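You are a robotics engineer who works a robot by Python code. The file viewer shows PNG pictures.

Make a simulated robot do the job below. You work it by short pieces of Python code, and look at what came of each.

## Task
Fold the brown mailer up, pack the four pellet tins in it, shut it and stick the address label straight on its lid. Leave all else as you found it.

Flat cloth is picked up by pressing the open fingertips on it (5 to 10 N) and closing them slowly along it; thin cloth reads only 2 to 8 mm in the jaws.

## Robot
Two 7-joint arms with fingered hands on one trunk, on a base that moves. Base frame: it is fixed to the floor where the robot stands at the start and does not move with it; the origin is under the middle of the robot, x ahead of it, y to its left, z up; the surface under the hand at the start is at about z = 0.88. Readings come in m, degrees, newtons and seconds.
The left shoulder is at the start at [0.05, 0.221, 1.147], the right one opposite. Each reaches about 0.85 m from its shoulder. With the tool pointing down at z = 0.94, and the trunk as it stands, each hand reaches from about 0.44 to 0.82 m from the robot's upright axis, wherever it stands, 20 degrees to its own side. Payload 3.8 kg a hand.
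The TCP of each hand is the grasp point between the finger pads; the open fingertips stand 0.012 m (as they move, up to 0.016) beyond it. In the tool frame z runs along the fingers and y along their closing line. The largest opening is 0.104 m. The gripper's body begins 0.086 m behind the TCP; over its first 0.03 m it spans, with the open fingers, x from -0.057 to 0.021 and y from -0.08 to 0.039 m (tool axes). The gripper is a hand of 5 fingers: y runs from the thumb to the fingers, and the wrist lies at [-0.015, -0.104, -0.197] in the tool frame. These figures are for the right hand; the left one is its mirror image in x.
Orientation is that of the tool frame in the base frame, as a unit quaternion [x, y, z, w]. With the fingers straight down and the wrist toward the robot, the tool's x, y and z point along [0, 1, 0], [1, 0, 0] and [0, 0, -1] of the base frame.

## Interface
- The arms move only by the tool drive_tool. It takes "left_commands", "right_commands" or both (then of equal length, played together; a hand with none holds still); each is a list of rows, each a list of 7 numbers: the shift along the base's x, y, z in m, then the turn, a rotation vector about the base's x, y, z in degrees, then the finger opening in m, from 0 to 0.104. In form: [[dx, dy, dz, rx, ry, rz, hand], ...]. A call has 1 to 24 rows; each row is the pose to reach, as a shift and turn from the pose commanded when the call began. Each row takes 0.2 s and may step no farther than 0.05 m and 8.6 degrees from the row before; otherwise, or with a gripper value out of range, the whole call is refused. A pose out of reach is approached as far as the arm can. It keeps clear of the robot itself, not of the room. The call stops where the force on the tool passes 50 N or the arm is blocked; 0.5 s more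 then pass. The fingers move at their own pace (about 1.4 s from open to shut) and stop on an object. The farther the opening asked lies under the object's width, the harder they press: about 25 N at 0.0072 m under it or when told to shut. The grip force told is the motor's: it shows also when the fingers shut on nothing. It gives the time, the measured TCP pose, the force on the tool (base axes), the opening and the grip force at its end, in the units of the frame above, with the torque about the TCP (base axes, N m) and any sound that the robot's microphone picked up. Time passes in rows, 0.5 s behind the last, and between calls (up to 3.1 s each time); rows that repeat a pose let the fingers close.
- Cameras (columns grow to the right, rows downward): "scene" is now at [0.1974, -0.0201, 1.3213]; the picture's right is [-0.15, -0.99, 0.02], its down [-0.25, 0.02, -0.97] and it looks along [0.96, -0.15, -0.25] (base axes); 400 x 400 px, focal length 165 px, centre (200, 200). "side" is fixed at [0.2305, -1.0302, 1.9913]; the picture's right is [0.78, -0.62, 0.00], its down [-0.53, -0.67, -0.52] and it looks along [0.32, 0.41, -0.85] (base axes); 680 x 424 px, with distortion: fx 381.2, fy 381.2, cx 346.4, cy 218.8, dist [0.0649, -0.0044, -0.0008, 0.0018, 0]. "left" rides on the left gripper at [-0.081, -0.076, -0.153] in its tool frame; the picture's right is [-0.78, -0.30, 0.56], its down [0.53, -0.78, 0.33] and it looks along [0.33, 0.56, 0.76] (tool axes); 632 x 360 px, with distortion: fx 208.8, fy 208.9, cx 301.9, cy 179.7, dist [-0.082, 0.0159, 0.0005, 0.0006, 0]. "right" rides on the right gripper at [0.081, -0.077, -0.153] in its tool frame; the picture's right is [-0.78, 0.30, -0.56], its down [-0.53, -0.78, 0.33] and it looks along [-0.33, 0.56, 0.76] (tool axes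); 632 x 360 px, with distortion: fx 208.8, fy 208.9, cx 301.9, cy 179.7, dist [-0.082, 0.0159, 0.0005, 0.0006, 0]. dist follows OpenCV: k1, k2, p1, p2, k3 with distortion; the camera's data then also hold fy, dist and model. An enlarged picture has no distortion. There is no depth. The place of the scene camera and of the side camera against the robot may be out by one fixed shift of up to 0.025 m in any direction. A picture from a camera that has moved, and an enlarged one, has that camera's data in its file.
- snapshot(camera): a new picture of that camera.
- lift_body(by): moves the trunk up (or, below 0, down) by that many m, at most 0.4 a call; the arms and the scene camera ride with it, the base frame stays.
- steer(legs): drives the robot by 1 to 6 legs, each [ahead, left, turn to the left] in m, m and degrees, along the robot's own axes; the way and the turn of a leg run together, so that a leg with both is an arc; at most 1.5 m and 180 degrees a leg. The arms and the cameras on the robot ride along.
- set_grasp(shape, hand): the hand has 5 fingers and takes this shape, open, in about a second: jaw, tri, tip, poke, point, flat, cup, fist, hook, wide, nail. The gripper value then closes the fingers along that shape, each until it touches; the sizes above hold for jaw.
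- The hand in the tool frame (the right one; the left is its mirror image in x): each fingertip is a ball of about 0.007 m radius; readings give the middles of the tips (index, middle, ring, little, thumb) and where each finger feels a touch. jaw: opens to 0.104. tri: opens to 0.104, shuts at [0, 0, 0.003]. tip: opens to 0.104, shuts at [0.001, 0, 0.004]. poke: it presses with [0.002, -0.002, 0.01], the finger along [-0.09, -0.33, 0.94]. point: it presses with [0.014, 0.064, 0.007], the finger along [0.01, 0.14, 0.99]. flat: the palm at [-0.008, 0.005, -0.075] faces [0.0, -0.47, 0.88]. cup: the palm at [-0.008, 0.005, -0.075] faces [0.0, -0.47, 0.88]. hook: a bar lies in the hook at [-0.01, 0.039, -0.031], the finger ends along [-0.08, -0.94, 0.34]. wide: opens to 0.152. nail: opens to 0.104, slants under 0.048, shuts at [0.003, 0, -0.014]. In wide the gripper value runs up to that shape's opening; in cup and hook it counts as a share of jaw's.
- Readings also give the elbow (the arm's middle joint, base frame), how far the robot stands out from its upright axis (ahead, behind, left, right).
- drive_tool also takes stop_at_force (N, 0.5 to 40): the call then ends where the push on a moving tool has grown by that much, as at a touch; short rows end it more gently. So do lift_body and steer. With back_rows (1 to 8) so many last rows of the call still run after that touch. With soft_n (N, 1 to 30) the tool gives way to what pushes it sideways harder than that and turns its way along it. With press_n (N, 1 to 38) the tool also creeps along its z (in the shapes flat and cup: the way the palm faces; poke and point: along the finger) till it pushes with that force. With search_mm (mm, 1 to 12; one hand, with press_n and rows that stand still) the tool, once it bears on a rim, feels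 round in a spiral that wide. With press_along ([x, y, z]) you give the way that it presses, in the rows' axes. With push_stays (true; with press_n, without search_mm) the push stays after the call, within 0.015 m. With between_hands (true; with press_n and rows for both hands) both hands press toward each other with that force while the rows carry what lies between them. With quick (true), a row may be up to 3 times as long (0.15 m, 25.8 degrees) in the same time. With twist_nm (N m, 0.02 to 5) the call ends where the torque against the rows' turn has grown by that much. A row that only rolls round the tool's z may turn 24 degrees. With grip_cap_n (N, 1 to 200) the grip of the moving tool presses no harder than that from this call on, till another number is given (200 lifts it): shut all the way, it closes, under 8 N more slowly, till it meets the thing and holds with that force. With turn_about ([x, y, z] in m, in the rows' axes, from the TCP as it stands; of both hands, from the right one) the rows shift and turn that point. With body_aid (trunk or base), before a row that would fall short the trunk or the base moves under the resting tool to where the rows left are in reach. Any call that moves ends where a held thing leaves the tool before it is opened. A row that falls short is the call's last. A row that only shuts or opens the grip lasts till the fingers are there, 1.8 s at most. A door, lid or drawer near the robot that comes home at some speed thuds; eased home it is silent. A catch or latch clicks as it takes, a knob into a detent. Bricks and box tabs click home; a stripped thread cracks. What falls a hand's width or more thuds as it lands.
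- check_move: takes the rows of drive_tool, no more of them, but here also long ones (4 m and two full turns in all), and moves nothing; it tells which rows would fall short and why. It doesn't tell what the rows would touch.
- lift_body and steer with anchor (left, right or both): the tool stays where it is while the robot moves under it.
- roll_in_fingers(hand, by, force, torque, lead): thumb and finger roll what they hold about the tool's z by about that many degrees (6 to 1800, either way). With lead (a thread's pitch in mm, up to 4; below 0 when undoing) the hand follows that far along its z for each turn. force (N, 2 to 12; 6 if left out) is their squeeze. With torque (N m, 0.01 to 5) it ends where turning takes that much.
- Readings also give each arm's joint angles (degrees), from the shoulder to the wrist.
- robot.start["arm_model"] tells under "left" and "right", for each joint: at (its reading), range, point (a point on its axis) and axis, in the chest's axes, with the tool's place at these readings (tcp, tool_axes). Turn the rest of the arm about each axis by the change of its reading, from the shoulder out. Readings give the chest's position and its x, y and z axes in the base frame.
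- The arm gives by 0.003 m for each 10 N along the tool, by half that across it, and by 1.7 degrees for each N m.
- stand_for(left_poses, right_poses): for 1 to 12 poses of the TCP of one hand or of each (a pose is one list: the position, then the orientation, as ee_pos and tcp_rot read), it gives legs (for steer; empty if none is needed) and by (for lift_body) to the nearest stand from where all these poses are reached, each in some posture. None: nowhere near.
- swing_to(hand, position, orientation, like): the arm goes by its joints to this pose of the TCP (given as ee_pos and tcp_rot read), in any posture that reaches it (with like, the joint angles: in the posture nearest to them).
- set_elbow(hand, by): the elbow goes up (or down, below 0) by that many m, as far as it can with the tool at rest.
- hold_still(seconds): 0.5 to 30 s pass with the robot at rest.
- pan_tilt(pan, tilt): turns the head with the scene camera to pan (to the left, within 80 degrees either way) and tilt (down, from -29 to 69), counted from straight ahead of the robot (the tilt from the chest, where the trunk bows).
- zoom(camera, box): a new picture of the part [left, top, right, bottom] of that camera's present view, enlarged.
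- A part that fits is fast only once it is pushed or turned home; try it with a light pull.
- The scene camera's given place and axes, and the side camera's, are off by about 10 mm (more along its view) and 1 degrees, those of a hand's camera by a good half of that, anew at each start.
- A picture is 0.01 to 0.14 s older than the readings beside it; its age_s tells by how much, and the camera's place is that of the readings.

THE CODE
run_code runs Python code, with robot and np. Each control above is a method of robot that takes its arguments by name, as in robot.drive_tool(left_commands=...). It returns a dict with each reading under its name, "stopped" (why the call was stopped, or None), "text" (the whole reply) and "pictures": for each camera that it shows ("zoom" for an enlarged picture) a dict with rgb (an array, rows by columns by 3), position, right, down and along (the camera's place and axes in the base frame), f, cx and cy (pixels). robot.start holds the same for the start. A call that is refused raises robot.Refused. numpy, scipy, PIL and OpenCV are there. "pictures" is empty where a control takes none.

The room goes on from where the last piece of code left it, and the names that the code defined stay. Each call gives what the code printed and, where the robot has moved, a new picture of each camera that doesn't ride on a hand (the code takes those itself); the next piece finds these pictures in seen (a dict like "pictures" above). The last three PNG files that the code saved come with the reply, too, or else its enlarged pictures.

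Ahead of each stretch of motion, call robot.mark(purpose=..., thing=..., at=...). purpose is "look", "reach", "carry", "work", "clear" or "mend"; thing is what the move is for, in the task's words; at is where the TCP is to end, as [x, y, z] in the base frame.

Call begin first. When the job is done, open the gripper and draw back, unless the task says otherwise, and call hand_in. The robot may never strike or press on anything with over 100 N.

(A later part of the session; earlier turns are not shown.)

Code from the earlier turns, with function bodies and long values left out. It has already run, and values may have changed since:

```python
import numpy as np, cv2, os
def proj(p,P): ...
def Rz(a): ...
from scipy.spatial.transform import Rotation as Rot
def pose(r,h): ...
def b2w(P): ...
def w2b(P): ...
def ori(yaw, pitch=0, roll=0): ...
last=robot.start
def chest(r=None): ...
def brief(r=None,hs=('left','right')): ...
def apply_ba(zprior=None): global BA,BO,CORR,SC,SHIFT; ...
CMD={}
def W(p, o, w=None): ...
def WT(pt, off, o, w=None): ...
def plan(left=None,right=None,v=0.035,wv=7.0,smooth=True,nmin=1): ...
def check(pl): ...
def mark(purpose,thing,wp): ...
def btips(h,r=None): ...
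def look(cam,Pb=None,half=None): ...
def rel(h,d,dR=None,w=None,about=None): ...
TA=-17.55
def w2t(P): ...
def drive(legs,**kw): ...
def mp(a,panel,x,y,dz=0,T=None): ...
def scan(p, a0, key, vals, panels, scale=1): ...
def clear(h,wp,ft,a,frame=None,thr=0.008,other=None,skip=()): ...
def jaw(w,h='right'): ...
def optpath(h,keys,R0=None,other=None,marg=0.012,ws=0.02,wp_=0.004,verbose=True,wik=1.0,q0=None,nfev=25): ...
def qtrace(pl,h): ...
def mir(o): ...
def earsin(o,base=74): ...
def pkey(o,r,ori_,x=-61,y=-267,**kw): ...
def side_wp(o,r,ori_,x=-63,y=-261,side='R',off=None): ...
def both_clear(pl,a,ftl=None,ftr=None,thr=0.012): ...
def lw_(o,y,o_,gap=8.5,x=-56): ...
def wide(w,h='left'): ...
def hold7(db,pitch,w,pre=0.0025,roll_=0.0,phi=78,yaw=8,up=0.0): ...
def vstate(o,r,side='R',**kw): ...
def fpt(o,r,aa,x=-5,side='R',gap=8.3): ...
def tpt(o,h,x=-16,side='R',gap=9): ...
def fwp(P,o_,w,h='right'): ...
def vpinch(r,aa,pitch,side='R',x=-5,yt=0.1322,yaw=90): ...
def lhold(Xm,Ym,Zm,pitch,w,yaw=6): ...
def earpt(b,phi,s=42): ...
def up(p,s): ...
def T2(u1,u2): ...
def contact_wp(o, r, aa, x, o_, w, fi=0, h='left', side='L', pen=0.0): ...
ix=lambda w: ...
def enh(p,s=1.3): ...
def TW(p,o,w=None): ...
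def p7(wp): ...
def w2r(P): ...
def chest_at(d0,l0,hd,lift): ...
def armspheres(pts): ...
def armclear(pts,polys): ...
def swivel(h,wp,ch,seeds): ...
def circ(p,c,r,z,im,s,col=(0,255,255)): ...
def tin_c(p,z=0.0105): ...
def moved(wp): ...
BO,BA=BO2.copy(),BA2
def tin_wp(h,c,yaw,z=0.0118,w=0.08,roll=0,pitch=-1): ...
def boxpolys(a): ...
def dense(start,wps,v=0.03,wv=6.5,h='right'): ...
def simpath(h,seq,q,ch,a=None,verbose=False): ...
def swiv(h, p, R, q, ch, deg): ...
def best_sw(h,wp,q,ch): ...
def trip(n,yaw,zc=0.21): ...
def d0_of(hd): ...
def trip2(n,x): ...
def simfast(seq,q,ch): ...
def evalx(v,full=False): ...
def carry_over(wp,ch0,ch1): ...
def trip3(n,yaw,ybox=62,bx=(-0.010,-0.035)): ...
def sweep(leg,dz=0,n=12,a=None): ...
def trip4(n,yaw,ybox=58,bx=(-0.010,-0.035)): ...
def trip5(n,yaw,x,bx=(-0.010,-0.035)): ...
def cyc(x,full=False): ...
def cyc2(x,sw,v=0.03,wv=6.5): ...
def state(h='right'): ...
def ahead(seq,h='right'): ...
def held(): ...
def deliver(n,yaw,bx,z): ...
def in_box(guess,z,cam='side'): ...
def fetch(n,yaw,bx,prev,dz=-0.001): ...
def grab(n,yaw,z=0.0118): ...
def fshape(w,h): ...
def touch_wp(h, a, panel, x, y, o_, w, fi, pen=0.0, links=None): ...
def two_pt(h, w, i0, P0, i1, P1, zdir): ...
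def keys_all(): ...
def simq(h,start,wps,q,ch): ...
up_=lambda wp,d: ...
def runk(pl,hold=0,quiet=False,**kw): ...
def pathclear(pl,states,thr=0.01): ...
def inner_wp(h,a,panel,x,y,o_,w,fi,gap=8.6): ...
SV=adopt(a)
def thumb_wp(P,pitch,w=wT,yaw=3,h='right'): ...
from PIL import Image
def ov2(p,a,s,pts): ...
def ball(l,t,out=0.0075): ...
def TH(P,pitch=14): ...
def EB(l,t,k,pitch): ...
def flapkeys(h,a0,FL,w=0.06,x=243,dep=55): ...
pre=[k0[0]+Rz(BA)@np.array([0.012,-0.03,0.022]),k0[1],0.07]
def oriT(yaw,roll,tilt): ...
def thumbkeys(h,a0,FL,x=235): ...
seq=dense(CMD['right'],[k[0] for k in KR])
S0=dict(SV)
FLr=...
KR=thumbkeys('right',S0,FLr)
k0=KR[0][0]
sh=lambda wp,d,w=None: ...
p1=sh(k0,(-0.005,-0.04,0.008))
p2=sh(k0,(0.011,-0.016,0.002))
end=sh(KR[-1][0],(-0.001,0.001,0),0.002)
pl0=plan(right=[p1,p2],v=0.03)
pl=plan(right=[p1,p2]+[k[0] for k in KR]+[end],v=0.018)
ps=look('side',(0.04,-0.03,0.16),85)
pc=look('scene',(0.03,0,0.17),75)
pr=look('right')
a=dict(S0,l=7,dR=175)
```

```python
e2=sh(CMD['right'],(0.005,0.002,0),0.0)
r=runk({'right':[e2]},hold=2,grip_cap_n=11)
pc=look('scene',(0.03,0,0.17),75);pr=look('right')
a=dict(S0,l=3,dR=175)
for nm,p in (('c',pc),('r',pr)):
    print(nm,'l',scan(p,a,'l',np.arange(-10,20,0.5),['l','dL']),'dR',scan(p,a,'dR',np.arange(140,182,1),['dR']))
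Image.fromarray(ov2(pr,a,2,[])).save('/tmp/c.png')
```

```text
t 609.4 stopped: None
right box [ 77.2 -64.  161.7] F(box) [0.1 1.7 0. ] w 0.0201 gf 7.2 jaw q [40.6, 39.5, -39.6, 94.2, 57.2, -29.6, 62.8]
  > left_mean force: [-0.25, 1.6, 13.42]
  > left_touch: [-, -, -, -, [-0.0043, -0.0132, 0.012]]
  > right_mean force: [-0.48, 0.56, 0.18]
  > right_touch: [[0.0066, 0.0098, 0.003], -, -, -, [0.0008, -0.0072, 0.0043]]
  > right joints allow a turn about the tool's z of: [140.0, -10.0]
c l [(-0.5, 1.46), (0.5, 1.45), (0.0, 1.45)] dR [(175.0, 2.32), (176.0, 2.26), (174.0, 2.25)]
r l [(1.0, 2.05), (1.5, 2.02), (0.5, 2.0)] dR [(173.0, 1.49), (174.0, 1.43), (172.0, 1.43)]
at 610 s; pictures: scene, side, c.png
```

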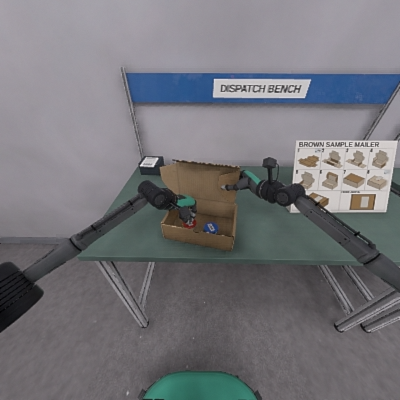

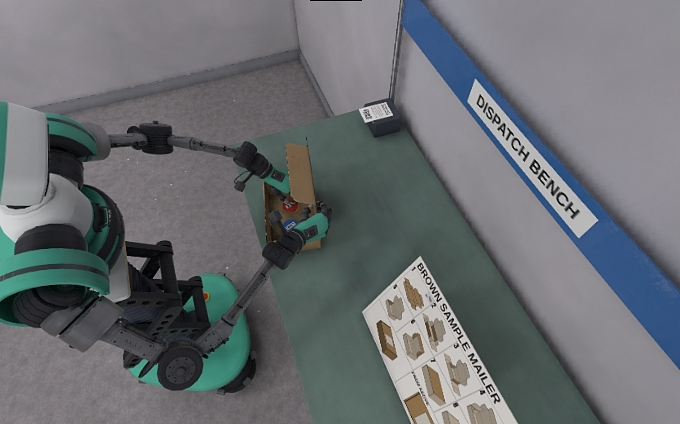

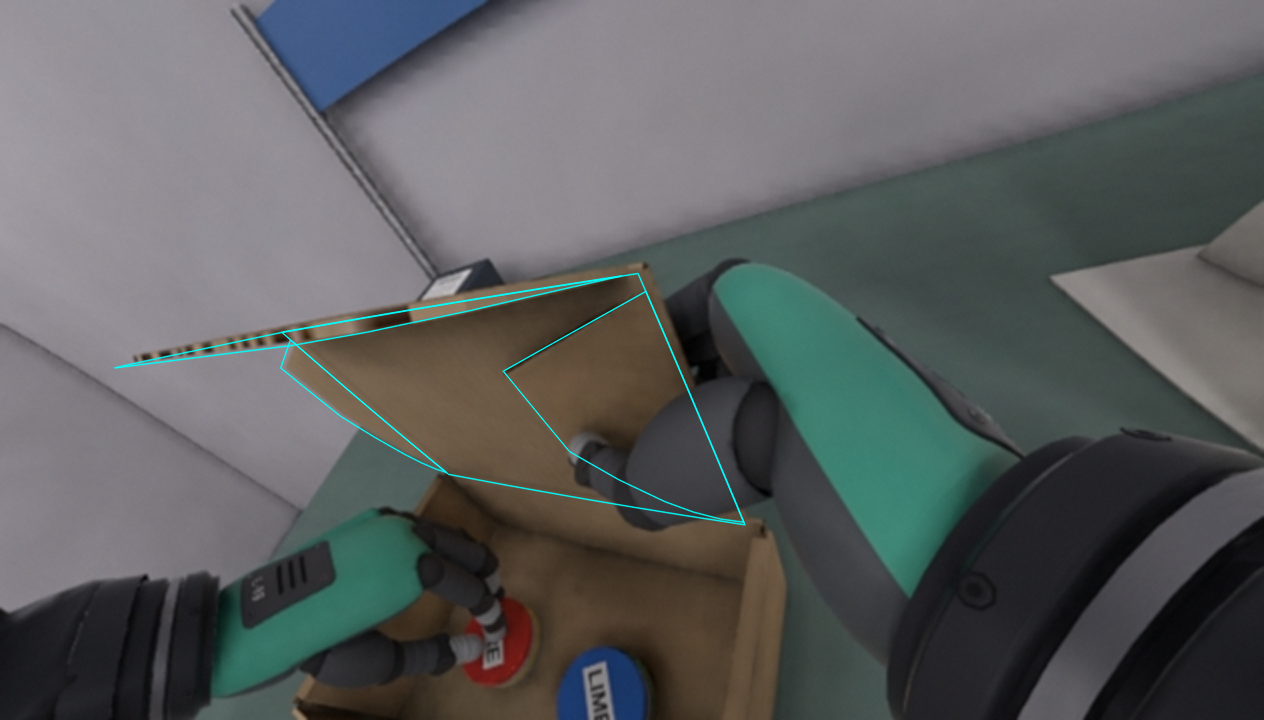

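```python
SV.update(l=1,t=58.5,dR=85);S1=dict(SV)
def blob(p,f,z):
    rgb=p['rgb'].astype(int);m=f(rgb).astype(np.uint8);m=cv2.morphologyEx(m,cv2.MORPH_CLOSE,np.ones((5,5),np.uint8))
    return m
c0=CMD['right']
q1=sh(c0,(-0.012,-0.035,0.003),0.055);q2=sh(c0,(-0.022,-0.088,0.012),0.06)
q3=W((-0.03,-0.158,0.172),(8,0,46),0.03);q4=W((-0.042,-0.075,0.135),(16,0,18),0.012);q5=W((-0.016,-0.038,0.08),(18,0,4),0.012);q6=W((-0.011,-0.035,0.052),(18,0,2),0.012)
plR=plan(right=[q1,q2,q3,q4,q5,q6],v=0.035)['right'];print(len(plR))
FLl=[(0,1,14,56,0.07,55),(22,8,13,56,0.07,55),(48,12,10,56,0.07,54),(70,12,7,57,0.07,53),(92,10,3,58,0.07,53),(115,7,-1,60,0.07,52),(135,4,-3,61,0.068,51),(155,2,-3,62,0.046,50),(170,2,0,62,0.018,49)]
KL=thumbkeys('left',S1,FLl,x=232)
RA=W((-0.011,-0.035,0.04),(18,0,2),0.012)
for wp,a,g,lk in KL:
    print(round(a['dL']),np.round(w2b(wp[0])*1000),round(g*1000,1),lk,clear('left',wp,wide(wp[2]),a,thr=0.012,other=('right',RA,jaw(0.012))))
k0=KL[0][0];m3=sh(k0,(-0.005,0.045,0.008));m4=sh(k0,(0.012,0.012,0.002))
m1=rel('left',(-0.004,0.006,0.06),None,0.012);m2=W((-0.01,0.14,0.14),(-22,3,-22),0.04);m2b=W((0.05,0.215,0.165),(-17,0,-45),0.07)
plL=plan(left=[m1,m2,m2b,m3,m4],v=0.035)['left'];print(len(plL))
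n=max(len(plR),len(plL)+4);pl={'right':plR+[plR[-1]]*(n-len(plR)),'left':[list(CMD['left'])]*(n-len(plL))+plL}
pathclear(pl,lambda s:dict(S1,dR=max(85,170-s*n*22)),0.012)
for h in pl: qs=qtrace(pl,h)
o,qs=simpath('left',plL+dense(m4,[k[0] for k in KL],h='left'),np.array(last['left_joint angles']),chest(),verbose=True)
```

```text
15
0 [142. 160. 158.] 17.7 thumb2 {'thumb2-dL': 0, 'thumb3-dL': 0}
22 [104. 161. 161.] 11.1 thumb3 {'thumb2-dL': 0, 'thumb3-dL': 0}
48 [ 75. 150. 159.] 9.0 thumb3 {'thumb2-dL': 4, 'thumb3-dL': 0}
70 [ 63. 136. 156.] 9.0 thumb3 {'thumb2-dL': 9, 'thumb3-dL': 0}
92 [ 59. 119. 156.] 9.0 thumb3 {'thumb3-dL': 0}
115 [ 65. 101. 157.] 9.0 thumb3 {'thumb3-dL': 0}
135 [ 77.  87. 158.] 9.0 thumb3 {'thumb3-dL': 0}
155 [ 82.  74. 158.] 9.0 thumb3 {'thumb3-dL': 0}
170 [ 80.  68. 158.] 9.0 thumb3 {'little3-l': 9, 'ring3-l': 8, 'middle3-l': 7, 'thumb3-l': 8, 'index3-l': 7, 'little3-dL': 11, 'thumb3-dL': 0}
12
0 {'right': {'little3-l': 6, 'index1-l': 8, 'little2-l': 9, 'ring3-l': 4, 'middle3-l': 1, 'index2-l': 8, 'thumb3-l': 12, 'index3-l': 0, 'little3-dR': 8, 'index1-dR': 8, 'little2-dR': 9, 'ring3-dR': 9, 'middle3-dR': 9, 'thumb3-dR': 3, 'index3-dR': 9}}
1 {'right': {'little3-l': 9, 'index1-l': 10, 'ring3-l': 8, 'middle3-l': 6, 'index2-l': 12, 'index3-l': 4, 'little3-dR': 10, 'thumb3-dR': -4, 'index1-dR': 10}}
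2 {'right': {'ring3-l': 11, 'middle3-l': 9, 'index3-l': 7, 'thumb2-dR': 11, 'thumb3-dR': -8}}
3 {'right': {'middle3-l': 10, 'index3-l': 9, 'thumb2-dR': 7, 'middle3-dR': 11, 'thumb3-dR': -8, 'index3-dR': 12}}
9 {'right': {'middle2-dR': 10, 'middle1-dR': 10, 'index1-dR': 12, 'index2-dR': 12}}
10 {'right': {'middle2-dR': 8, 'middle1-dR': 7, 'ring2-dR': 7, 'ring1-dR': 7}, 'left': {'index1-dL': 11, 'middle1-dL': 11, 'middle3-dL': 9, 'index2-dL': 11, 'middle2-dL': 8}}
11 {'right': {'palm-dR': 11, 'ring2-dR': 10, 'ring1-dR': 7}, 'left': {'index2-dL': 9, 'index3-dL': 4}}
12 {'right': {'little2-dR': 10, 'little1-dR': 5, 'palm-dR': 5}}
right 16 rows worst 0.0001 qmin [ 32  28 -66  94  31 -77  54] qmax [ 59  67 -35 120  75 -26  63] end [ 58  28 -66  97  31 -75  57] maxstep 10.0
left 16 rows worst 0.0676 qmin [ 48  10 -52  23  47 -83 -25] qmax [ 77  36  -6  94  91 -58   8] end [ 73  10  -6  23  69 -69 -15] maxstep 31.0
[135 125  73] [ 51  30 -50  93  49 -62   8] el [-199  419  198] err 0.000 arm 560 hand-stand 421 hand-box 24 arm-box 100 wall 510
[133 132  99] [ 53  32 -49  94  53 -65   8] el [-196  425  207] err 0.000 arm 575 hand-stand 432 hand-box 32 arm-box 103 wall 511
[134 154 116] [ 53  34 -44  92  62 -67   5] el [-200  437  213] err 0.000 arm 606 hand-stand 455 hand-box 30 arm-box 114 wall 505
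[139 185 129] [ 53  36 -40  88  71 -68   1] el [-203  447  219] err 0.000 arm 643 hand-stand 484 hand-box 35 arm-box 139 wall 495
[149 212 140] [ 55  36 -37  80  78 -71  -3] el [-200  449  225] err 0.000 arm 675 hand-stand 508 hand-box 31 arm-box 166 wall 481
[164 232 150] [ 58  34 -35  70  84 -74  -7] el [-189  441  234] err 0.000 arm 700 hand-stand 524 hand-box 18 arm-box 188 wall 462
[187 253 159] [ 64  30 -33  54  89 -78 -13] el [-168  423  253] err 0.000 arm 725 hand-stand 539 hand-box 7 arm-box 197 wall 437
[212 269 164] [ 77  21 -33  23  91 -83 -25] el [-133  381  306] err 0.000 arm 745 hand-stand 550 hand-box 2 arm-box 207 wall 409
[243 275 165] [ 76  21 -29  23  90 -79 -22] el [-134  382  302] err 0.025 arm 750 hand-stand 554 hand-box 24 arm-box 210 wall 378
[283 265 166] [ 75  18 -23  23  86 -74 -19] el [-132  373  297] err 0.052 arm 736 hand-stand 543 hand-box 41 arm-box 195 wall 338
[306 243 166] [ 73  15 -15  23  79 -71 -16] el [-130  360  291] err 0.065 arm 715 hand-stand 523 hand-box 24 arm-box 173 wall 315
[316 210 160] [ 73  10  -6  23  69 -69 -15] el [-126  340  287] err 0.068 arm 682 hand-stand 490 hand-box 14 arm-box 141 wall 306
[292 200 158] [ 72   8   2  23  63 -73 -18] el [-126  334  284] err 0.049 arm 680 hand-stand 480 hand-box -8 arm-box 138 wall 329
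[266 209 161] [ 71   8   8  23  61 -77 -23] el [-128  338  281] err 0.026 arm 695 hand-stand 489 hand-box 11 arm-box 152 wall 357
[239 206 159] [ 71   9  10  22  63 -79 -27] el [-129  341  277] err 0.000 arm 700 hand-stand 489 hand-box 20 arm-box 155 wall 386
[217 191 156] [ 54   5  11  51  62 -80 -14] el [-163  324  199] err 0.000 arm 690 hand-stand 479 hand-box -4 arm-box 153 wall 408
[212 171 156] [ 48   3  10  60  60 -78  -5] el [-179  309  176] err 0.000 arm 672 hand-stand 463 hand-box -10 arm-box 143 wall 414
[220 148 158] [ 48   0   9  61  56 -75   2] el [-179  296  174] err 0.000 arm 647 hand-stand 441 hand-box -16 arm-box 123 wall 407
[225 134 158] [ 49  -1   8  60  55 -73   5] el [-175  290  179] err 0.000 arm 633 hand-stand 429 hand-box -16 arm-box 110 wall 404
[225 128 158] [ 50  -1   8  59  54 -73   6] el [-174  288  181] err 0.000 arm 627 hand-stand 424 hand-box -16 arm-box 105 wall 406
[225 125 158] [ 51  -1   8  57  55 -74   5] el [-170  288  185] err 0.000 arm 624 hand-stand 423 hand-box -16 arm-box 101 wall 412
[222 123 158] [ 52  -1   8  56  56 -75   4] el [-168  289  188] err 0.000 arm 623 hand-stand 422 hand-box -17 arm-box 99 wall 417
at 610 s; pictures: none, as the robot has not moved
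```

```python
print(chest())
```

```text
(array([-0.0512, -0.1972,  1.2414]), array([[ 0.9555,  0.2903,  0.0523],
       [-0.2899,  0.9569, -0.0157],
       [-0.0546, -0.0002,  0.9985]]))
at 610 s; pictures: none, as the robot has not moved
```

```python
def lidstate(lam,t,**kw): return dict(SV,l=180-SV['b']-lam,t=t,dR=88,dL=88,**kw)
def fingers_on_lid(a,r,Y,pitch,w,yaw=0,pen=0.0):
    return touch_wp('right',a,'l',155+r/SC,Y/SC,(yaw,pitch,0),w,1,pen=pen,links=('index','middle'))[0]
def wedge(a,r,s,Y,gap=0.0):
    Pf=mp(a,'l',155+r/SC,Y/SC,-8.3);Pt=mp(a,'t',308+s/SC,Y/SC,-8.3-gap)
    ws=np.linspace(0.02,0.104,169);f=lambda w:(jaw(w)[0]+jaw(w)[1])/2-jaw(w)[4]
    d=np.array([np.hypot(f(w)[1],f(w)[2]) for w in ws]);w=float(ws[np.argmin(abs(d-np.linalg.norm(Pf-Pt)))]);u=f(w);v=Pf-Pt
    pitch=np.degrees(np.arctan2(v[2],v[0]))+np.degrees(np.arctan2(u[2],u[1]))
    return WT(Pf,(jaw(w)[0]+jaw(w)[1])/2,(0,pitch,0),w),pitch
YC=40
CK=[]
for lam,t,r_,p_ in((86,58,136,-10),(72,58,135,-10),(58,58,134,-5)):
    a=lidstate(lam,t);CK.append((fingers_on_lid(a,r_,YC,p_,0.104),a,p_))
for lam,t,r_,s_,g_ in((46,58,133,58,12),(42,62,132,58,0),(40,85,131,54,0),(37,108,130,50,0),(27,107,130,46,0),(19,104,130,40,0)):
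    a=lidstate(lam,t);wp,p_=wedge(a,r_,s_,YC,g_);CK.append((wp,a,p_))
for lam,t,r_,p_,w_ in((12,92,130,42,0.07),(-1,86,130,22,0.085)):
    a=lidstate(lam,t);CK.append((fingers_on_lid(a,r_,YC,p_,w_),a,p_))
def corner(yaw,roll,w,Y=92,Z=50,pitch=0): return touch_wp('left',lidstate(40,90),'b',78+Z/SC,Y/SC,(yaw,pitch,roll),w,0,links=('index','middle','ring','little'))
for o_ in((-30,-50,0.09),(-35,-45,0.1),(-25,-55,0.11),(-30,-50,0.11)):
    wp,g,lk=corner(*o_,Y=95,Z=62);print(o_,np.round(w2b(wp[0])*1000),lk,round(g*1000,1),clear('left',wp,wide(wp[2]),lidstate(86,58),thr=0.012),np.round(w2b(wp[0]+wide(wp[2])@wp[1].T)*1000).astype(int).tolist())
LC=corner(-30,-50,0.11,Y=95,Z=62)[0]
for wp,a,p_ in CK:
    print(round(180-a['b']-a['l']),a['t'],'pitch',round(p_),'w',round(wp[2],3),np.round(w2b(wp[0])*1000),clear('right',wp,jaw(wp[2]),a,thr=0.008,other=('left',LC,wide(0.11))))
x,y,hd=last['robot x, y, heading'];B=w2t(np.array([x,y,0.88]));print(B,hd-TA)
for fw,lat,lift in((0.11,0,0.09),(0.11,0.06,0.09),(0.11,0.0,0.16),(0.09,0.04,0.14)):
    ch=chest_at(B[0]+fw,B[1]+lat,hd-TA,lift);print('stance',fw,lat,lift)
    seq=[RA]+dense(RA,[W((-0.07,-0.02,0.16),(12,5,3),0.05),W((-0.06,0.02,0.31),(5,10,0),0.1),sh(CK[0][0],(0.01,0,0.08))]+[k[0] for k in CK])
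    o,qs=simpath('right',seq,np.array([58,28,-66,97,31,-75,57.]),ch);print(' R',round(o[:,0].max(),4),np.round(qs.min(0)),np.round(qs.max(0)))
    seq=[m3]+dense(m3,[m4]+[k[0] for k in KL]+[sh(KL[-1][0],(-0.02,0.09,0.01),0.07),sh(LC,(0.015,0.02,0.03)),LC],h='left')
    o,qs=simpath('left',seq,np.array([64,30,-33,54,89,-78,-13.]),ch);print(' L',round(o[:,0].max(),4),np.round(qs.min(0)),np.round(qs.max(0)))
```

```text
(-30, -50, 0.09) [ 47. 126.  60.] index3 8.5 {'middle3-b': 6, 'index3-b': 0, 'index1-b': 11, 'index2-b': 5, 'index2-l': 6, 'index3-l': 6, 'index2-ebL': 8, 'index3-ebL': 11, 'index2-dL': 7, 'index3-dL': 9, 'index1-oL': 12, 'index2-oL': 9, 'index2-iL': 11} [[89, 95, 63], [94, 104, 49], [102, 115, 39], [112, 137, 39], [1, 152, 59]]
(-35, -45, 0.1) [ 46. 133.  61.] index3 8.5 {'middle3-b': 7, 'index3-b': 0, 'index1-b': 7, 'index2-b': 0, 'index3-l': 2, 'index1-l': 7, 'index2-l': 0, 'index3-ebL': 7, 'index1-ebL': 8, 'index2-ebL': 3, 'index3-dL': 5, 'index1-dL': 7, 'index2-dL': 1, 'index3-oL': 10, 'index1-oL': 6, 'index2-oL': 3, 'index3-iL': 8, 'index1-iL': 11, 'index2-iL': 6} [[89, 95, 63], [96, 104, 50], [105, 116, 41], [117, 137, 44], [-2, 165, 59]]
(-25, -55, 0.11) [ 38. 125.  58.] index2 11.8 {'middle3-b': 8, 'index3-b': 2, 'index1-b': 4, 'index2-b': 0, 'index3-l': 4, 'index1-l': 9, 'index2-l': 2, 'index3-ebL': 7, 'index1-ebL': 5, 'index2-ebL': 0, 'index3-dL': 7, 'index1-dL': 9, 'index2-dL': 3, 'index3-oL': 9, 'index1-oL': 3, 'index2-oL': 0, 'index3-iL': 8, 'index1-iL': 9, 'index2-iL': 5} [[93, 95, 63], [97, 103, 48], [103, 114, 36], [110, 138, 35], [-19, 151, 58]]
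(-30, -50, 0.11) [ 40. 130.  59.] index2 10.5 {'middle3-b': 7, 'index3-b': 1, 'index1-b': 5, 'index2-b': 0, 'index3-l': 3, 'index1-l': 8, 'index2-l': 1, 'index3-ebL': 7, 'index1-ebL': 6, 'index2-ebL': 1, 'index3-dL': 6, 'index1-dL': 8, 'index2-dL': 2, 'index3-oL': 9, 'index1-oL': 4, 'index2-oL': 1, 'index3-iL': 8, 'index1-iL': 10, 'index2-iL': 5} [[91, 95, 63], [96, 104, 49], [104, 115, 39], [113, 138, 39], [-15, 161, 59]]
86 58 pitch -10 w 0.104 [ 26.  51. 230.] {'little3-l': 7, 'ring2-l': 1, 'ring3-l': 1, 'middle3-l': 3, 'index2-l': 0, 'index3-l': 0, 'little3-t': 7, 'ring2-t': 1, 'ring3-t': 1, 'index2-t': 0, 'index3-t': 1}
72 58 pitch -10 w 0.104 [-10.  51. 224.] {'ring2-l': 3, 'ring3-l': 3, 'middle3-l': 0, 'index2-l': 2, 'index3-l': 0, 'ring2-t': 3, 'ring3-t': 3, 'index2-t': 2, 'index3-t': 2}
58 58 pitch -5 w 0.104 [-41.  51. 206.] {'ring2-l': 6, 'ring3-l': 3, 'middle3-l': 0, 'index2-l': 4, 'index3-l': 1, 'ring2-t': 7, 'ring3-t': 7, 'index2-t': 5, 'index3-t': 5}
46 58 pitch -11 w 0.069 [-45.  42. 192.] {'ring3-l': 3, 'middle3-l': 0, 'index3-l': 0}
42 62 pitch 3 w 0.065 [-51.  42. 175.] {'ring3-l': 3, 'middle3-l': 0, 'index3-l': 0, 'thumb3-t': -1}
40 85 pitch 20 w 0.056 [-48.  43. 161.] {'ring3-l': 3, 'middle3-l': 0, 'index3-l': 0, 'thumb3-t': -1}
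37 108 pitch 37 w 0.046 [-44.  43. 149.] {'ring3-l': 2, 'little3-l': 6, 'middle3-l': 0, 'index3-l': 0, 'little3-t': 7, 'thumb3-t': -1}
27 107 pitch 44 w 0.043 [-54.  42. 128.] {'ring3-l': 2, 'little3-l': 7, 'middle3-l': 0, 'index3-l': 0, 'thumb3-t': -1}
19 104 pitch 47 w 0.039 [-60.  42. 112.] {'thumb3-f': 3, 'ring3-l': 2, 'middle3-l': 0, 'index3-l': 0, 'thumb3-t': -1}
12 92 pitch 42 w 0.07 [-78.  51.  89.] {'ring3-l': 3, 'middle3-l': 0, 'index3-l': 0}
-1 86 pitch 22 w 0.085 [-96.  51.  70.] {'ring3-l': 4, 'middle3-l': 0, 'index3-l': 1}
[-0.4253  0.0642  0.0007] 0.75
stance 0.11 0 0.09
 R 0.0002 [  50.  -21. -132.   84.   23. -113.   69.] [110.  36. -65. 133.  67. -84. 152.]
 L 0.0002 [ 29.  20. -32.  32.  85. -83. -19.] [ 68.  41. -20.  96. 102. -49.  29.]
stance 0.11 0.06 0.09
 R 0.0002 [  48.  -15. -136.   93.   25. -114.   66.] [113.  48. -60. 141.  68. -78. 159.]
 L 0.0002 [ 32.  17. -35.  40.  76. -78. -14.] [ 65.  36. -25.  98.  98. -47.  37.]
stance 0.11 0.0 0.16
 R 0.0002 [  43.  -20. -138.   86.    6. -114.   70.] [ 91.  35. -68. 129.  57. -74. 150.]
 L 0.0131 [ 24.  14. -32.  15.  88. -83. -34.] [ 67.  35. -20.  85. 100. -48.  16.]
stance 0.09 0.04 0.14
 R 0.0002 [  45.   13. -106.   87.  -29. -113.   66.] [ 86.  42. -61. 132.  55. -72. 109.]
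 L 0.0155 [ 30.   9. -33.  11.  82. -81. -30.] [ 71.  31. -23.  85.  97. -47.  22.]
at 610 s; pictures: none, as the robot has not moved
```

```python
q1=sh(c0,(-0.010,-0.033,0.003),0.06);q2=sh(c0,(-0.016,-0.09,0.012),0.065)
q3=W((-0.04,-0.165,0.172),(8,0,44),0.03);q4=W((-0.056,-0.075,0.138),(12,0,14),0.012);q5=W((-0.02,-0.034,0.082),(14,0,0),0.012);q6=W((-0.011,-0.035,0.05),(14,0,0),0.012)
plR=plan(right=[q1,q2,q3,q4,q5,q6],v=0.035)['right']
m2=W((-0.015,0.145,0.14),(-22,3,-24),0.04);m2b=[b2w((0.018,0.215,0.166)),k0[1],0.07]
plL=plan(left=[m1,m2,m2b],v=0.035)['left'];print(len(plR),len(plL))
n=len(plR);pl={'right':plR,'left':[list(CMD['left'])]*(n-len(plL))+plL}
pathclear(pl,lambda s:dict(S1,dR=max(85,170-s*n*22)),0.012)
for h in pl: qs=qtrace(pl,h)
# blue tin centre from the hand camera
p=pr;im=p['rgb'].astype(int);m=((im[...,2]>im[...,0]+45)&(im[...,2]>90)).astype(np.uint8);m[:200]=0
pcs=look('side',(-0.011,-0.035,0.027),14);im=pcs['rgb'].astype(int);m=((im[...,2]>im[...,0]+40)).astype(np.uint8);m=cv2.morphologyEx(m,cv2.MORPH_CLOSE,np.ones((9,9)))
Image.fromarray(pcs['rgb']).save('/tmp/a.png')
pcs=look('scene',(-0.011,-0.035,0.027),22);im=ov2(pcs,S1,2,[]);uv=proj(pcs,b2w(np.array([[-0.011+0.026*np.cos(t),-0.035+0.026*np.sin(t),0.0275] for t in np.linspace(0,6.283,40)])))*2
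cv2.polylines(im,[np.round(uv).astype(np.int32)],True,(255,255,0),1);Image.fromarray(im).save('/tmp/b.png')
```

```text
17 10
0 {'right': {'little3-l': 6, 'index1-l': 7, 'little2-l': 9, 'ring3-l': 4, 'middle3-l': 1, 'index2-l': 8, 'palm-l': 12, 'thumb3-l': 11, 'index3-l': 0, 'little3-dR': 8, 'index1-dR': 7, 'little2-dR': 9, 'ring3-dR': 9, 'middle3-dR': 9, 'palm-dR': 12, 'thumb3-dR': 2, 'index3-dR': 9}}
1 {'right': {'little3-l': 10, 'index1-l': 10, 'ring3-l': 9, 'middle3-l': 6, 'index3-l': 5, 'little3-dR': 11, 'thumb2-dR': 12, 'thumb3-dR': -8, 'index1-dR': 10}}
2 {'right': {'middle3-l': 11, 'index3-l': 9, 'thumb2-dR': 3, 'thumb3-dR': -9}}
3 {'right': {'thumb2-dR': -6, 'thumb3-dR': -8}}
4 {'right': {'thumb2-dR': 5, 'thumb3-dR': -6}}
right 17 rows worst 0.0001 qmin [ 32  26 -68  94  28 -84  52] qmax [ 61  70 -34 124  78 -26  68] end [ 59  26 -68  96  28 -79  61] maxstep 10.0
left 17 rows worst 0.0001 qmin [ 48  25 -52  28  47 -86 -17] qmax [ 70  37 -28  94  99 -58   8] end [ 70  25 -28  28  99 -86 -17] maxstep 18.0
at 610 s; pictures: a.png, b.png
```

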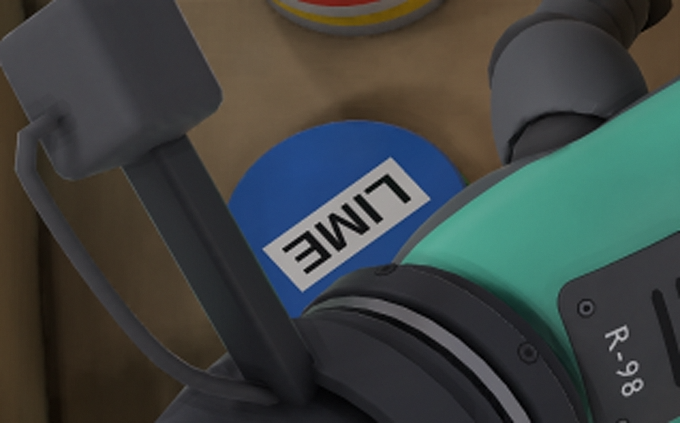

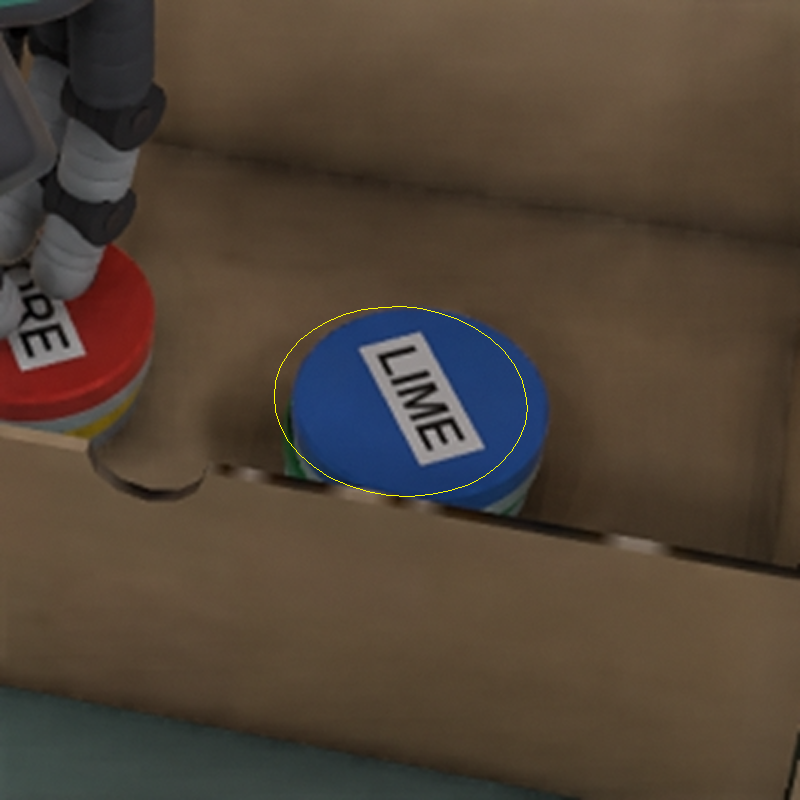

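```python
mark('reach','hold the mailer and reach its left dust flap',q6)
r=runk(pl,grip_cap_n=200)
ps=look('side',(0.04,-0.0,0.16),90); pc=look('scene',(0.03,0,0.17),75);pr=look('right');plf=look('left')
a=dict(S1)
for nm,p in (('s',ps),('c',pc),('r',pr),('l',plf)):
    print(nm,'l',scan(p,a,'l',np.arange(-10,20,0.5),['l','dL']),'dR',scan(p,a,'dR',np.arange(60,120,1),['dR']))
Image.fromarray(ov2(ps,a,1.6,btips('right'))).save('/tmp/a.png');Image.fromarray(ov2(pc,a,2,btips('left'))).save('/tmp/b.png');Image.fromarray(ov2(plf,a,2,[])).save('/tmp/c.png')
```

```text
t 614.4 stopped: None
right box [-13.  -35.   48.6] F(box) [-0.2 -0.1 -0.1] w 0.0118 gf 0.0 jaw q [58.1, 26.6, -67.2, 97.0, 27.5, -79.3, 61.0]
left box [ 15.9 213.7 163.7] F(box) [ 0.4  0.1 -0.5] w 0.0711 gf 0.0 wide q [68.2, 25.5, -26.5, 31.0, 97.2, -85.6, -16.2]
  > left joints allow a turn about the tool's z of: [0.0, -80.0]
  > right joints allow a turn about the tool's z of: [110.0, -130.0]
s l [(4.5, 2.86), (4.0, 2.63), (0.0, 2.37)] dR [(90.0, 2.12), (89.0, 2.05), (88.0, 1.92)]
c l [(5.0, 1.59), (4.5, 1.59), (5.5, 1.58)] dR [(91.0, 1.99), (92.0, 1.99), (90.0, 1.92)]
r l [(1.5, 2.22), (2.0, 2.13), (1.0, 2.02)] dR [(91.0, 1.36), (90.0, 1.32), (92.0, 1.29)]
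l l [(3.0, 1.91), (3.5, 1.9), (2.5, 1.88)] dR [(89.0, 1.41), (91.0, 1.4), (90.0, 1.4)]
at 614 s; pictures: scene, side, a.png, b.png, c.png
```

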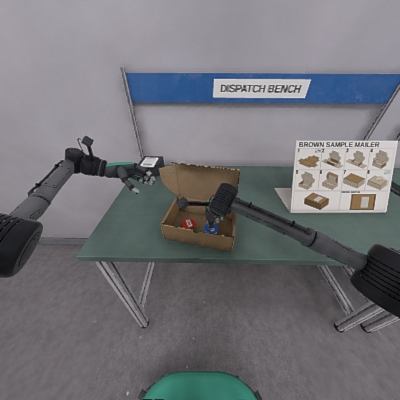

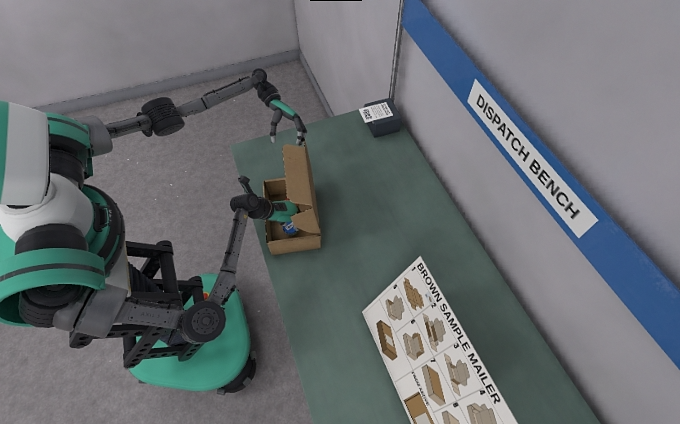

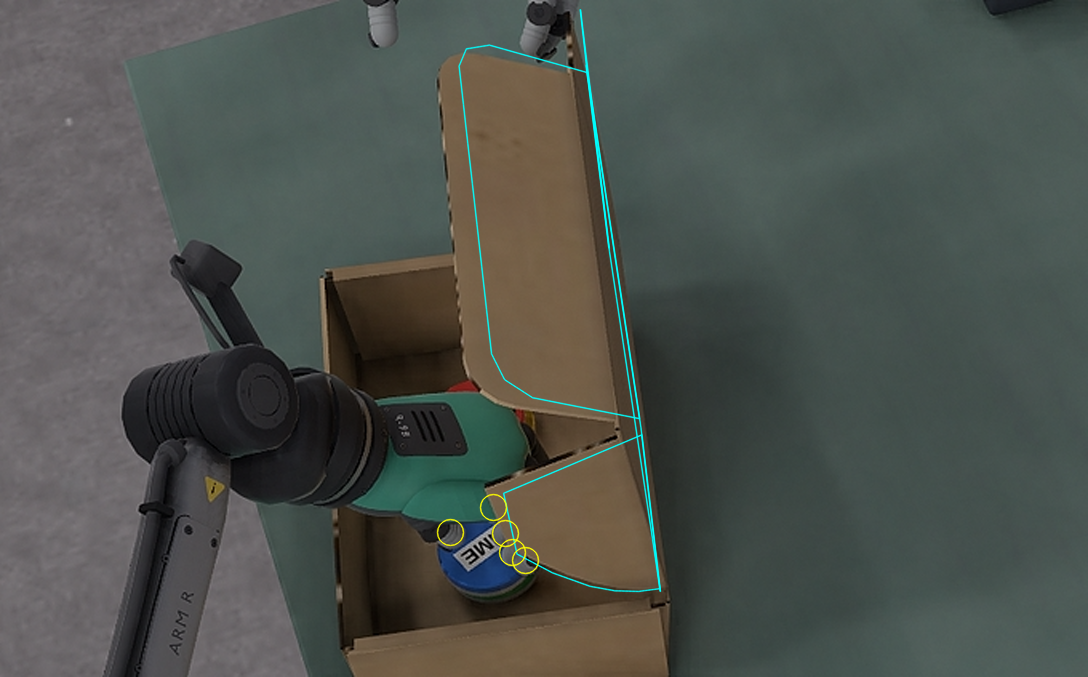

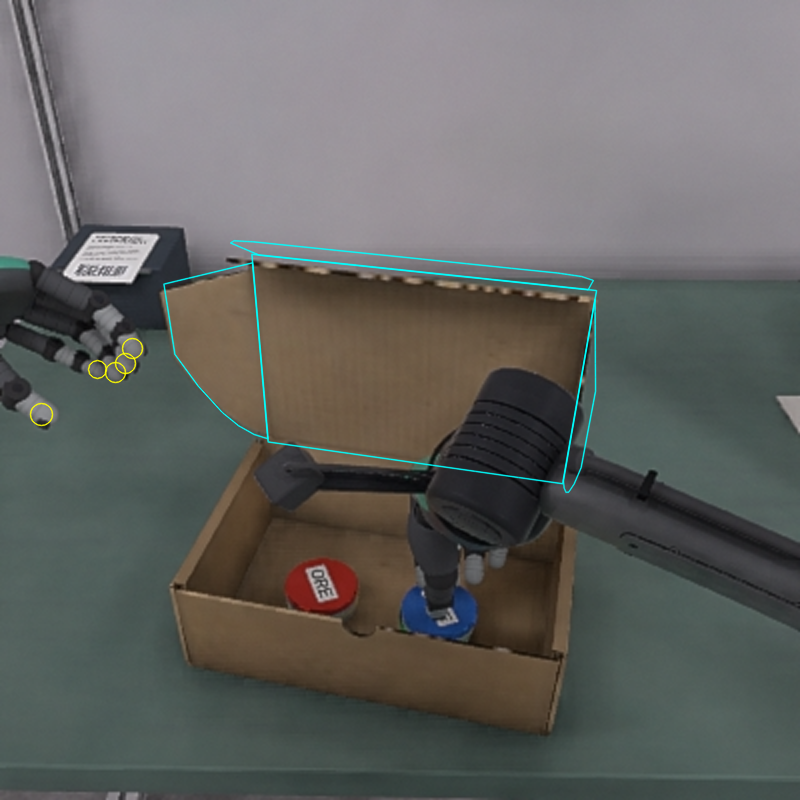

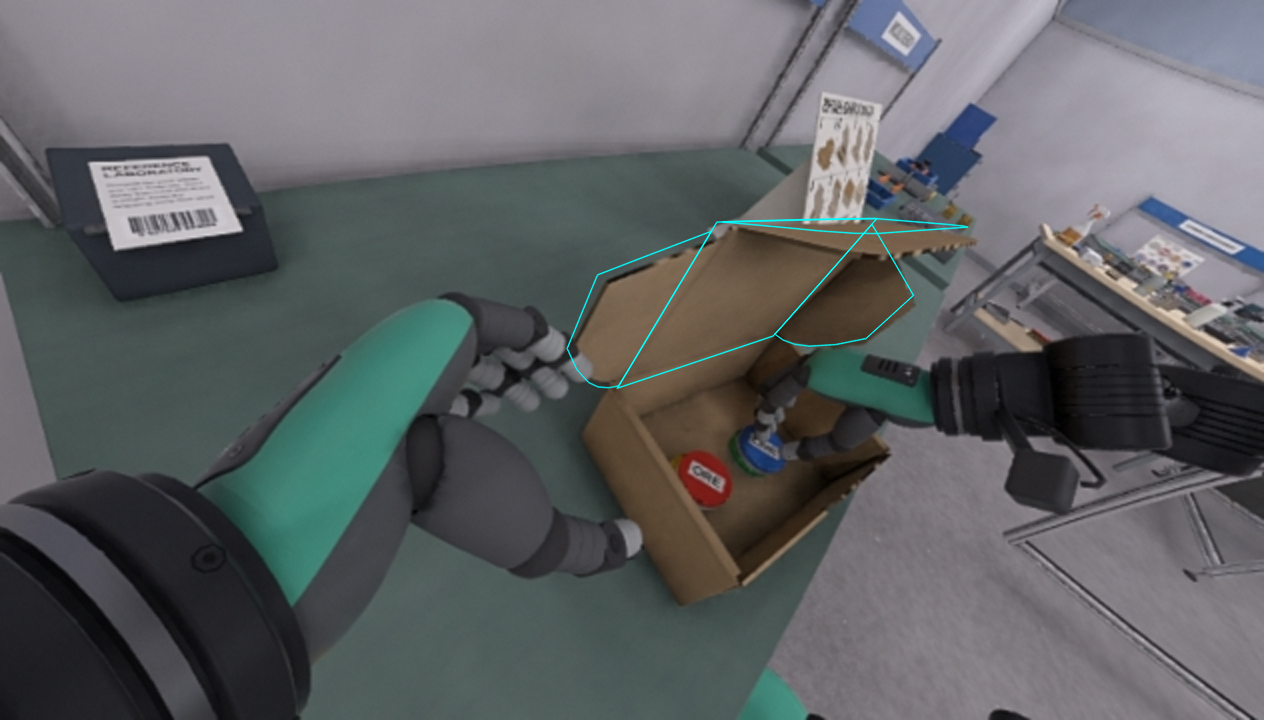

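```python
SV.update(l=4.5,dR=90,t=58.5);S1=dict(SV)
print(np.round(btips('left')*1000))
x,y,hd=last['robot x, y, heading'];leg=[0.115,0.012,0]
dv=Rz(hd)@np.array([leg[0],leg[1],0])
cl=[clear('left',[pose(last,'left')[0]+dv*s,CMD['left'][1],0.07],wide(0.07),S1,thr=0.02) for s in np.linspace(0,1,9)];print(cl)
mn=min([v for c in cl for v in c.values()]+[20])
if mn>=7:
    mark('reach','mailer left dust flap',pose(last,'left')[0]+dv)
    r=drive([leg],anchor='right');brief();print(last['robot x, y, heading'],w2t(np.array([*last['robot x, y, heading'][:2],0.88])))
```

```text
[[ 55. 197. 166.]
 [ 57. 206. 152.]
 [ 60. 218. 140.]
 [ 68. 237. 136.]
 [-27. 222. 162.]]
[{}, {'index3-dL': 15}, {'index3-dL': 18}, {}, {}, {}, {}, {}, {}]
t 617.2 stopped: None
left box [126.8 250.4 162. ] F(box) [ 0.4 -0.1  1.2] w 0.0711 gf 0.0 wide q [68.1, 25.6, -26.4, 31.4, 97.3, -85.6, -16.0]
right box [-11.9 -33.4  47.1] F(box) [ 0.1  0.2 -0.9] w 0.0118 gf 0.1 jaw q [52.0, 37.1, -70.8, 122.5, 23.0, -89.2, 72.4]
[0.0792, -0.2227, -16.9] [-0.3111  0.0822  0.0007]
at 617 s; pictures: scene, side
```

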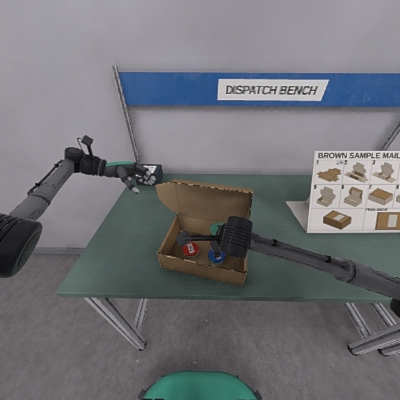

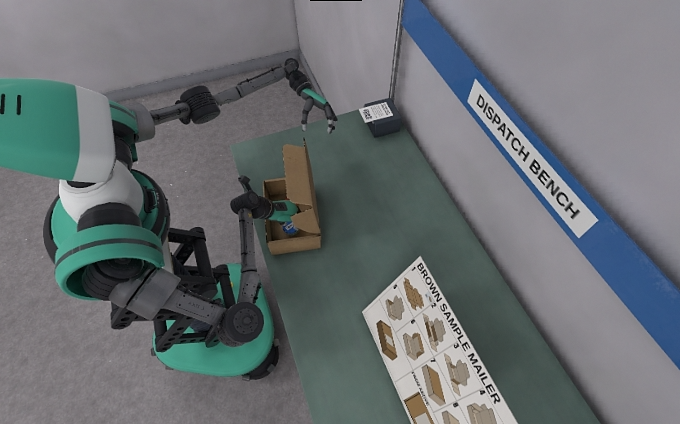

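```python
FLl=[(-1.5,4.5,14,56,0.07,55),(20,12,13,56,0.07,55),(46,16,10,56,0.07,54),(70,15,7,57,0.07,53),(92,12,3,58,0.07,53),(115,8,-1,60,0.07,52),(135,5,-3,61,0.066,51),(155,3,-3,62,0.044,50),(169,3,0,62,0.018,49)]
KL=thumbkeys('left',S1,FLl,x=232);k0=KL[0][0]
m3=sh(k0,(0.008,0.05,0.003));m4=sh(k0,(0.008,0.008,0.001))
RA=W((-0.012,-0.036,0.0325),(14,0,0),0.012);CMD['right'][2]=0.012;CMD['left'][2]=0.07
plL=plan(left=[m3,m4]+[k[0] for k in KL[:4]],v=0.018)['left'];plR=plan(right=[RA],nmin=3)['right']
n=len(plL);pl={'left':plL,'right':plR+[plR[-1]]*(n-3)};print(n)
pathclear({'left':plL[:6]},S1,0.008);qtrace(pl,'left');check(pl)
mark('work','mailer left dust flap',KL[-1][0])
r=runk(pl)
ps=look('side',(0.04,0.03,0.16),90); pc=look('scene',(0.03,0.03,0.17),90);plf=look('left')
a=dict(S1,l=15,dL=70)
for nm,p in (('s',ps),('c',pc),('l',plf)):
    print(nm,'l',scan(p,a,'l',np.arange(0,40,0.5),['l','dR']),'dL',scan(p,a,'dL',np.arange(20,100,1),['dL']))
Image.fromarray(ov2(pc,a,2,btips('left'))).save('/tmp/b.png');Image.fromarray(ov2(plf,a,2,[])).save('/tmp/c.png')
```

```text
11
5 {'left': {'thumb2-dL': -4, 'thumb3-dL': -4}}
left 11 rows worst 0.0 qmin [ 29  22 -27  33  96 -83 -15] qmax [ 67  36 -18  93  98 -57   2] end [ 29  36 -18  93  96 -57   2] maxstep 9.0
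every row is in reach
left fingertips at the last pose, as now bent (base frame): [[0.642, -0.302, 1.049], [0.651, -0.297, 1.035], [0.66, -0.288, 1.024], [0.675, -0.275, 1.019], [0.579, -0.251, 1.025]]
right fingertips at the last pose, as now bent (base frame): [[0.481, -0.388, 0.908], [0.477, -0.404, 0.908], [0.473, -0.419, 0.912], [0.472, -0.435, 0.924], [0.454, -0.386, 0.909]]
t 619.9 stopped: None
left box [ 54.3 137.2 160.3] F(box) [3.7 8.5 4.1] w 0.0688 gf 0.0 wide q [28.7, 35.9, -17.2, 94.1, 95.7, -57.8, 2.6]
right box [-14.3 -37.   39.8] F(box) [-1.5 -2.6 15.4] w 0.0117 gf 0.1 jaw q [51.0, 37.6, -71.1, 122.1, 22.2, -88.0, 72.2]
  > left_touch: [-, -, -, -, [-0.0002, -0.0463, 0.0108]]
  > right_touch: [-, -, -, -, [-0.0018, -0.0217, 0.0126]]
  > left joints allow a turn about the tool's z of: [90.0, -170.0]
  > right joints allow a turn about the tool's z of: [90.0, -240.0]
s l [(29.5, 2.09), (29.0, 2.07), (28.0, 2.03)] dL [(50.0, 2.44), (49.0, 2.32), (48.0, 2.19)]
c l [(25.5, 1.94), (24.5, 1.92), (25.0, 1.9)] dL [(96.0, 1.23), (95.0, 1.21), (94.0, 1.2)]
l l [(13.0, 1.19), (11.0, 1.19), (11.5, 1.19)] dL [(37.0, 1.89), (38.0, 1.84), (36.0, 1.59)]
at 621 s; pictures: scene, side, b.png, c.png
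```

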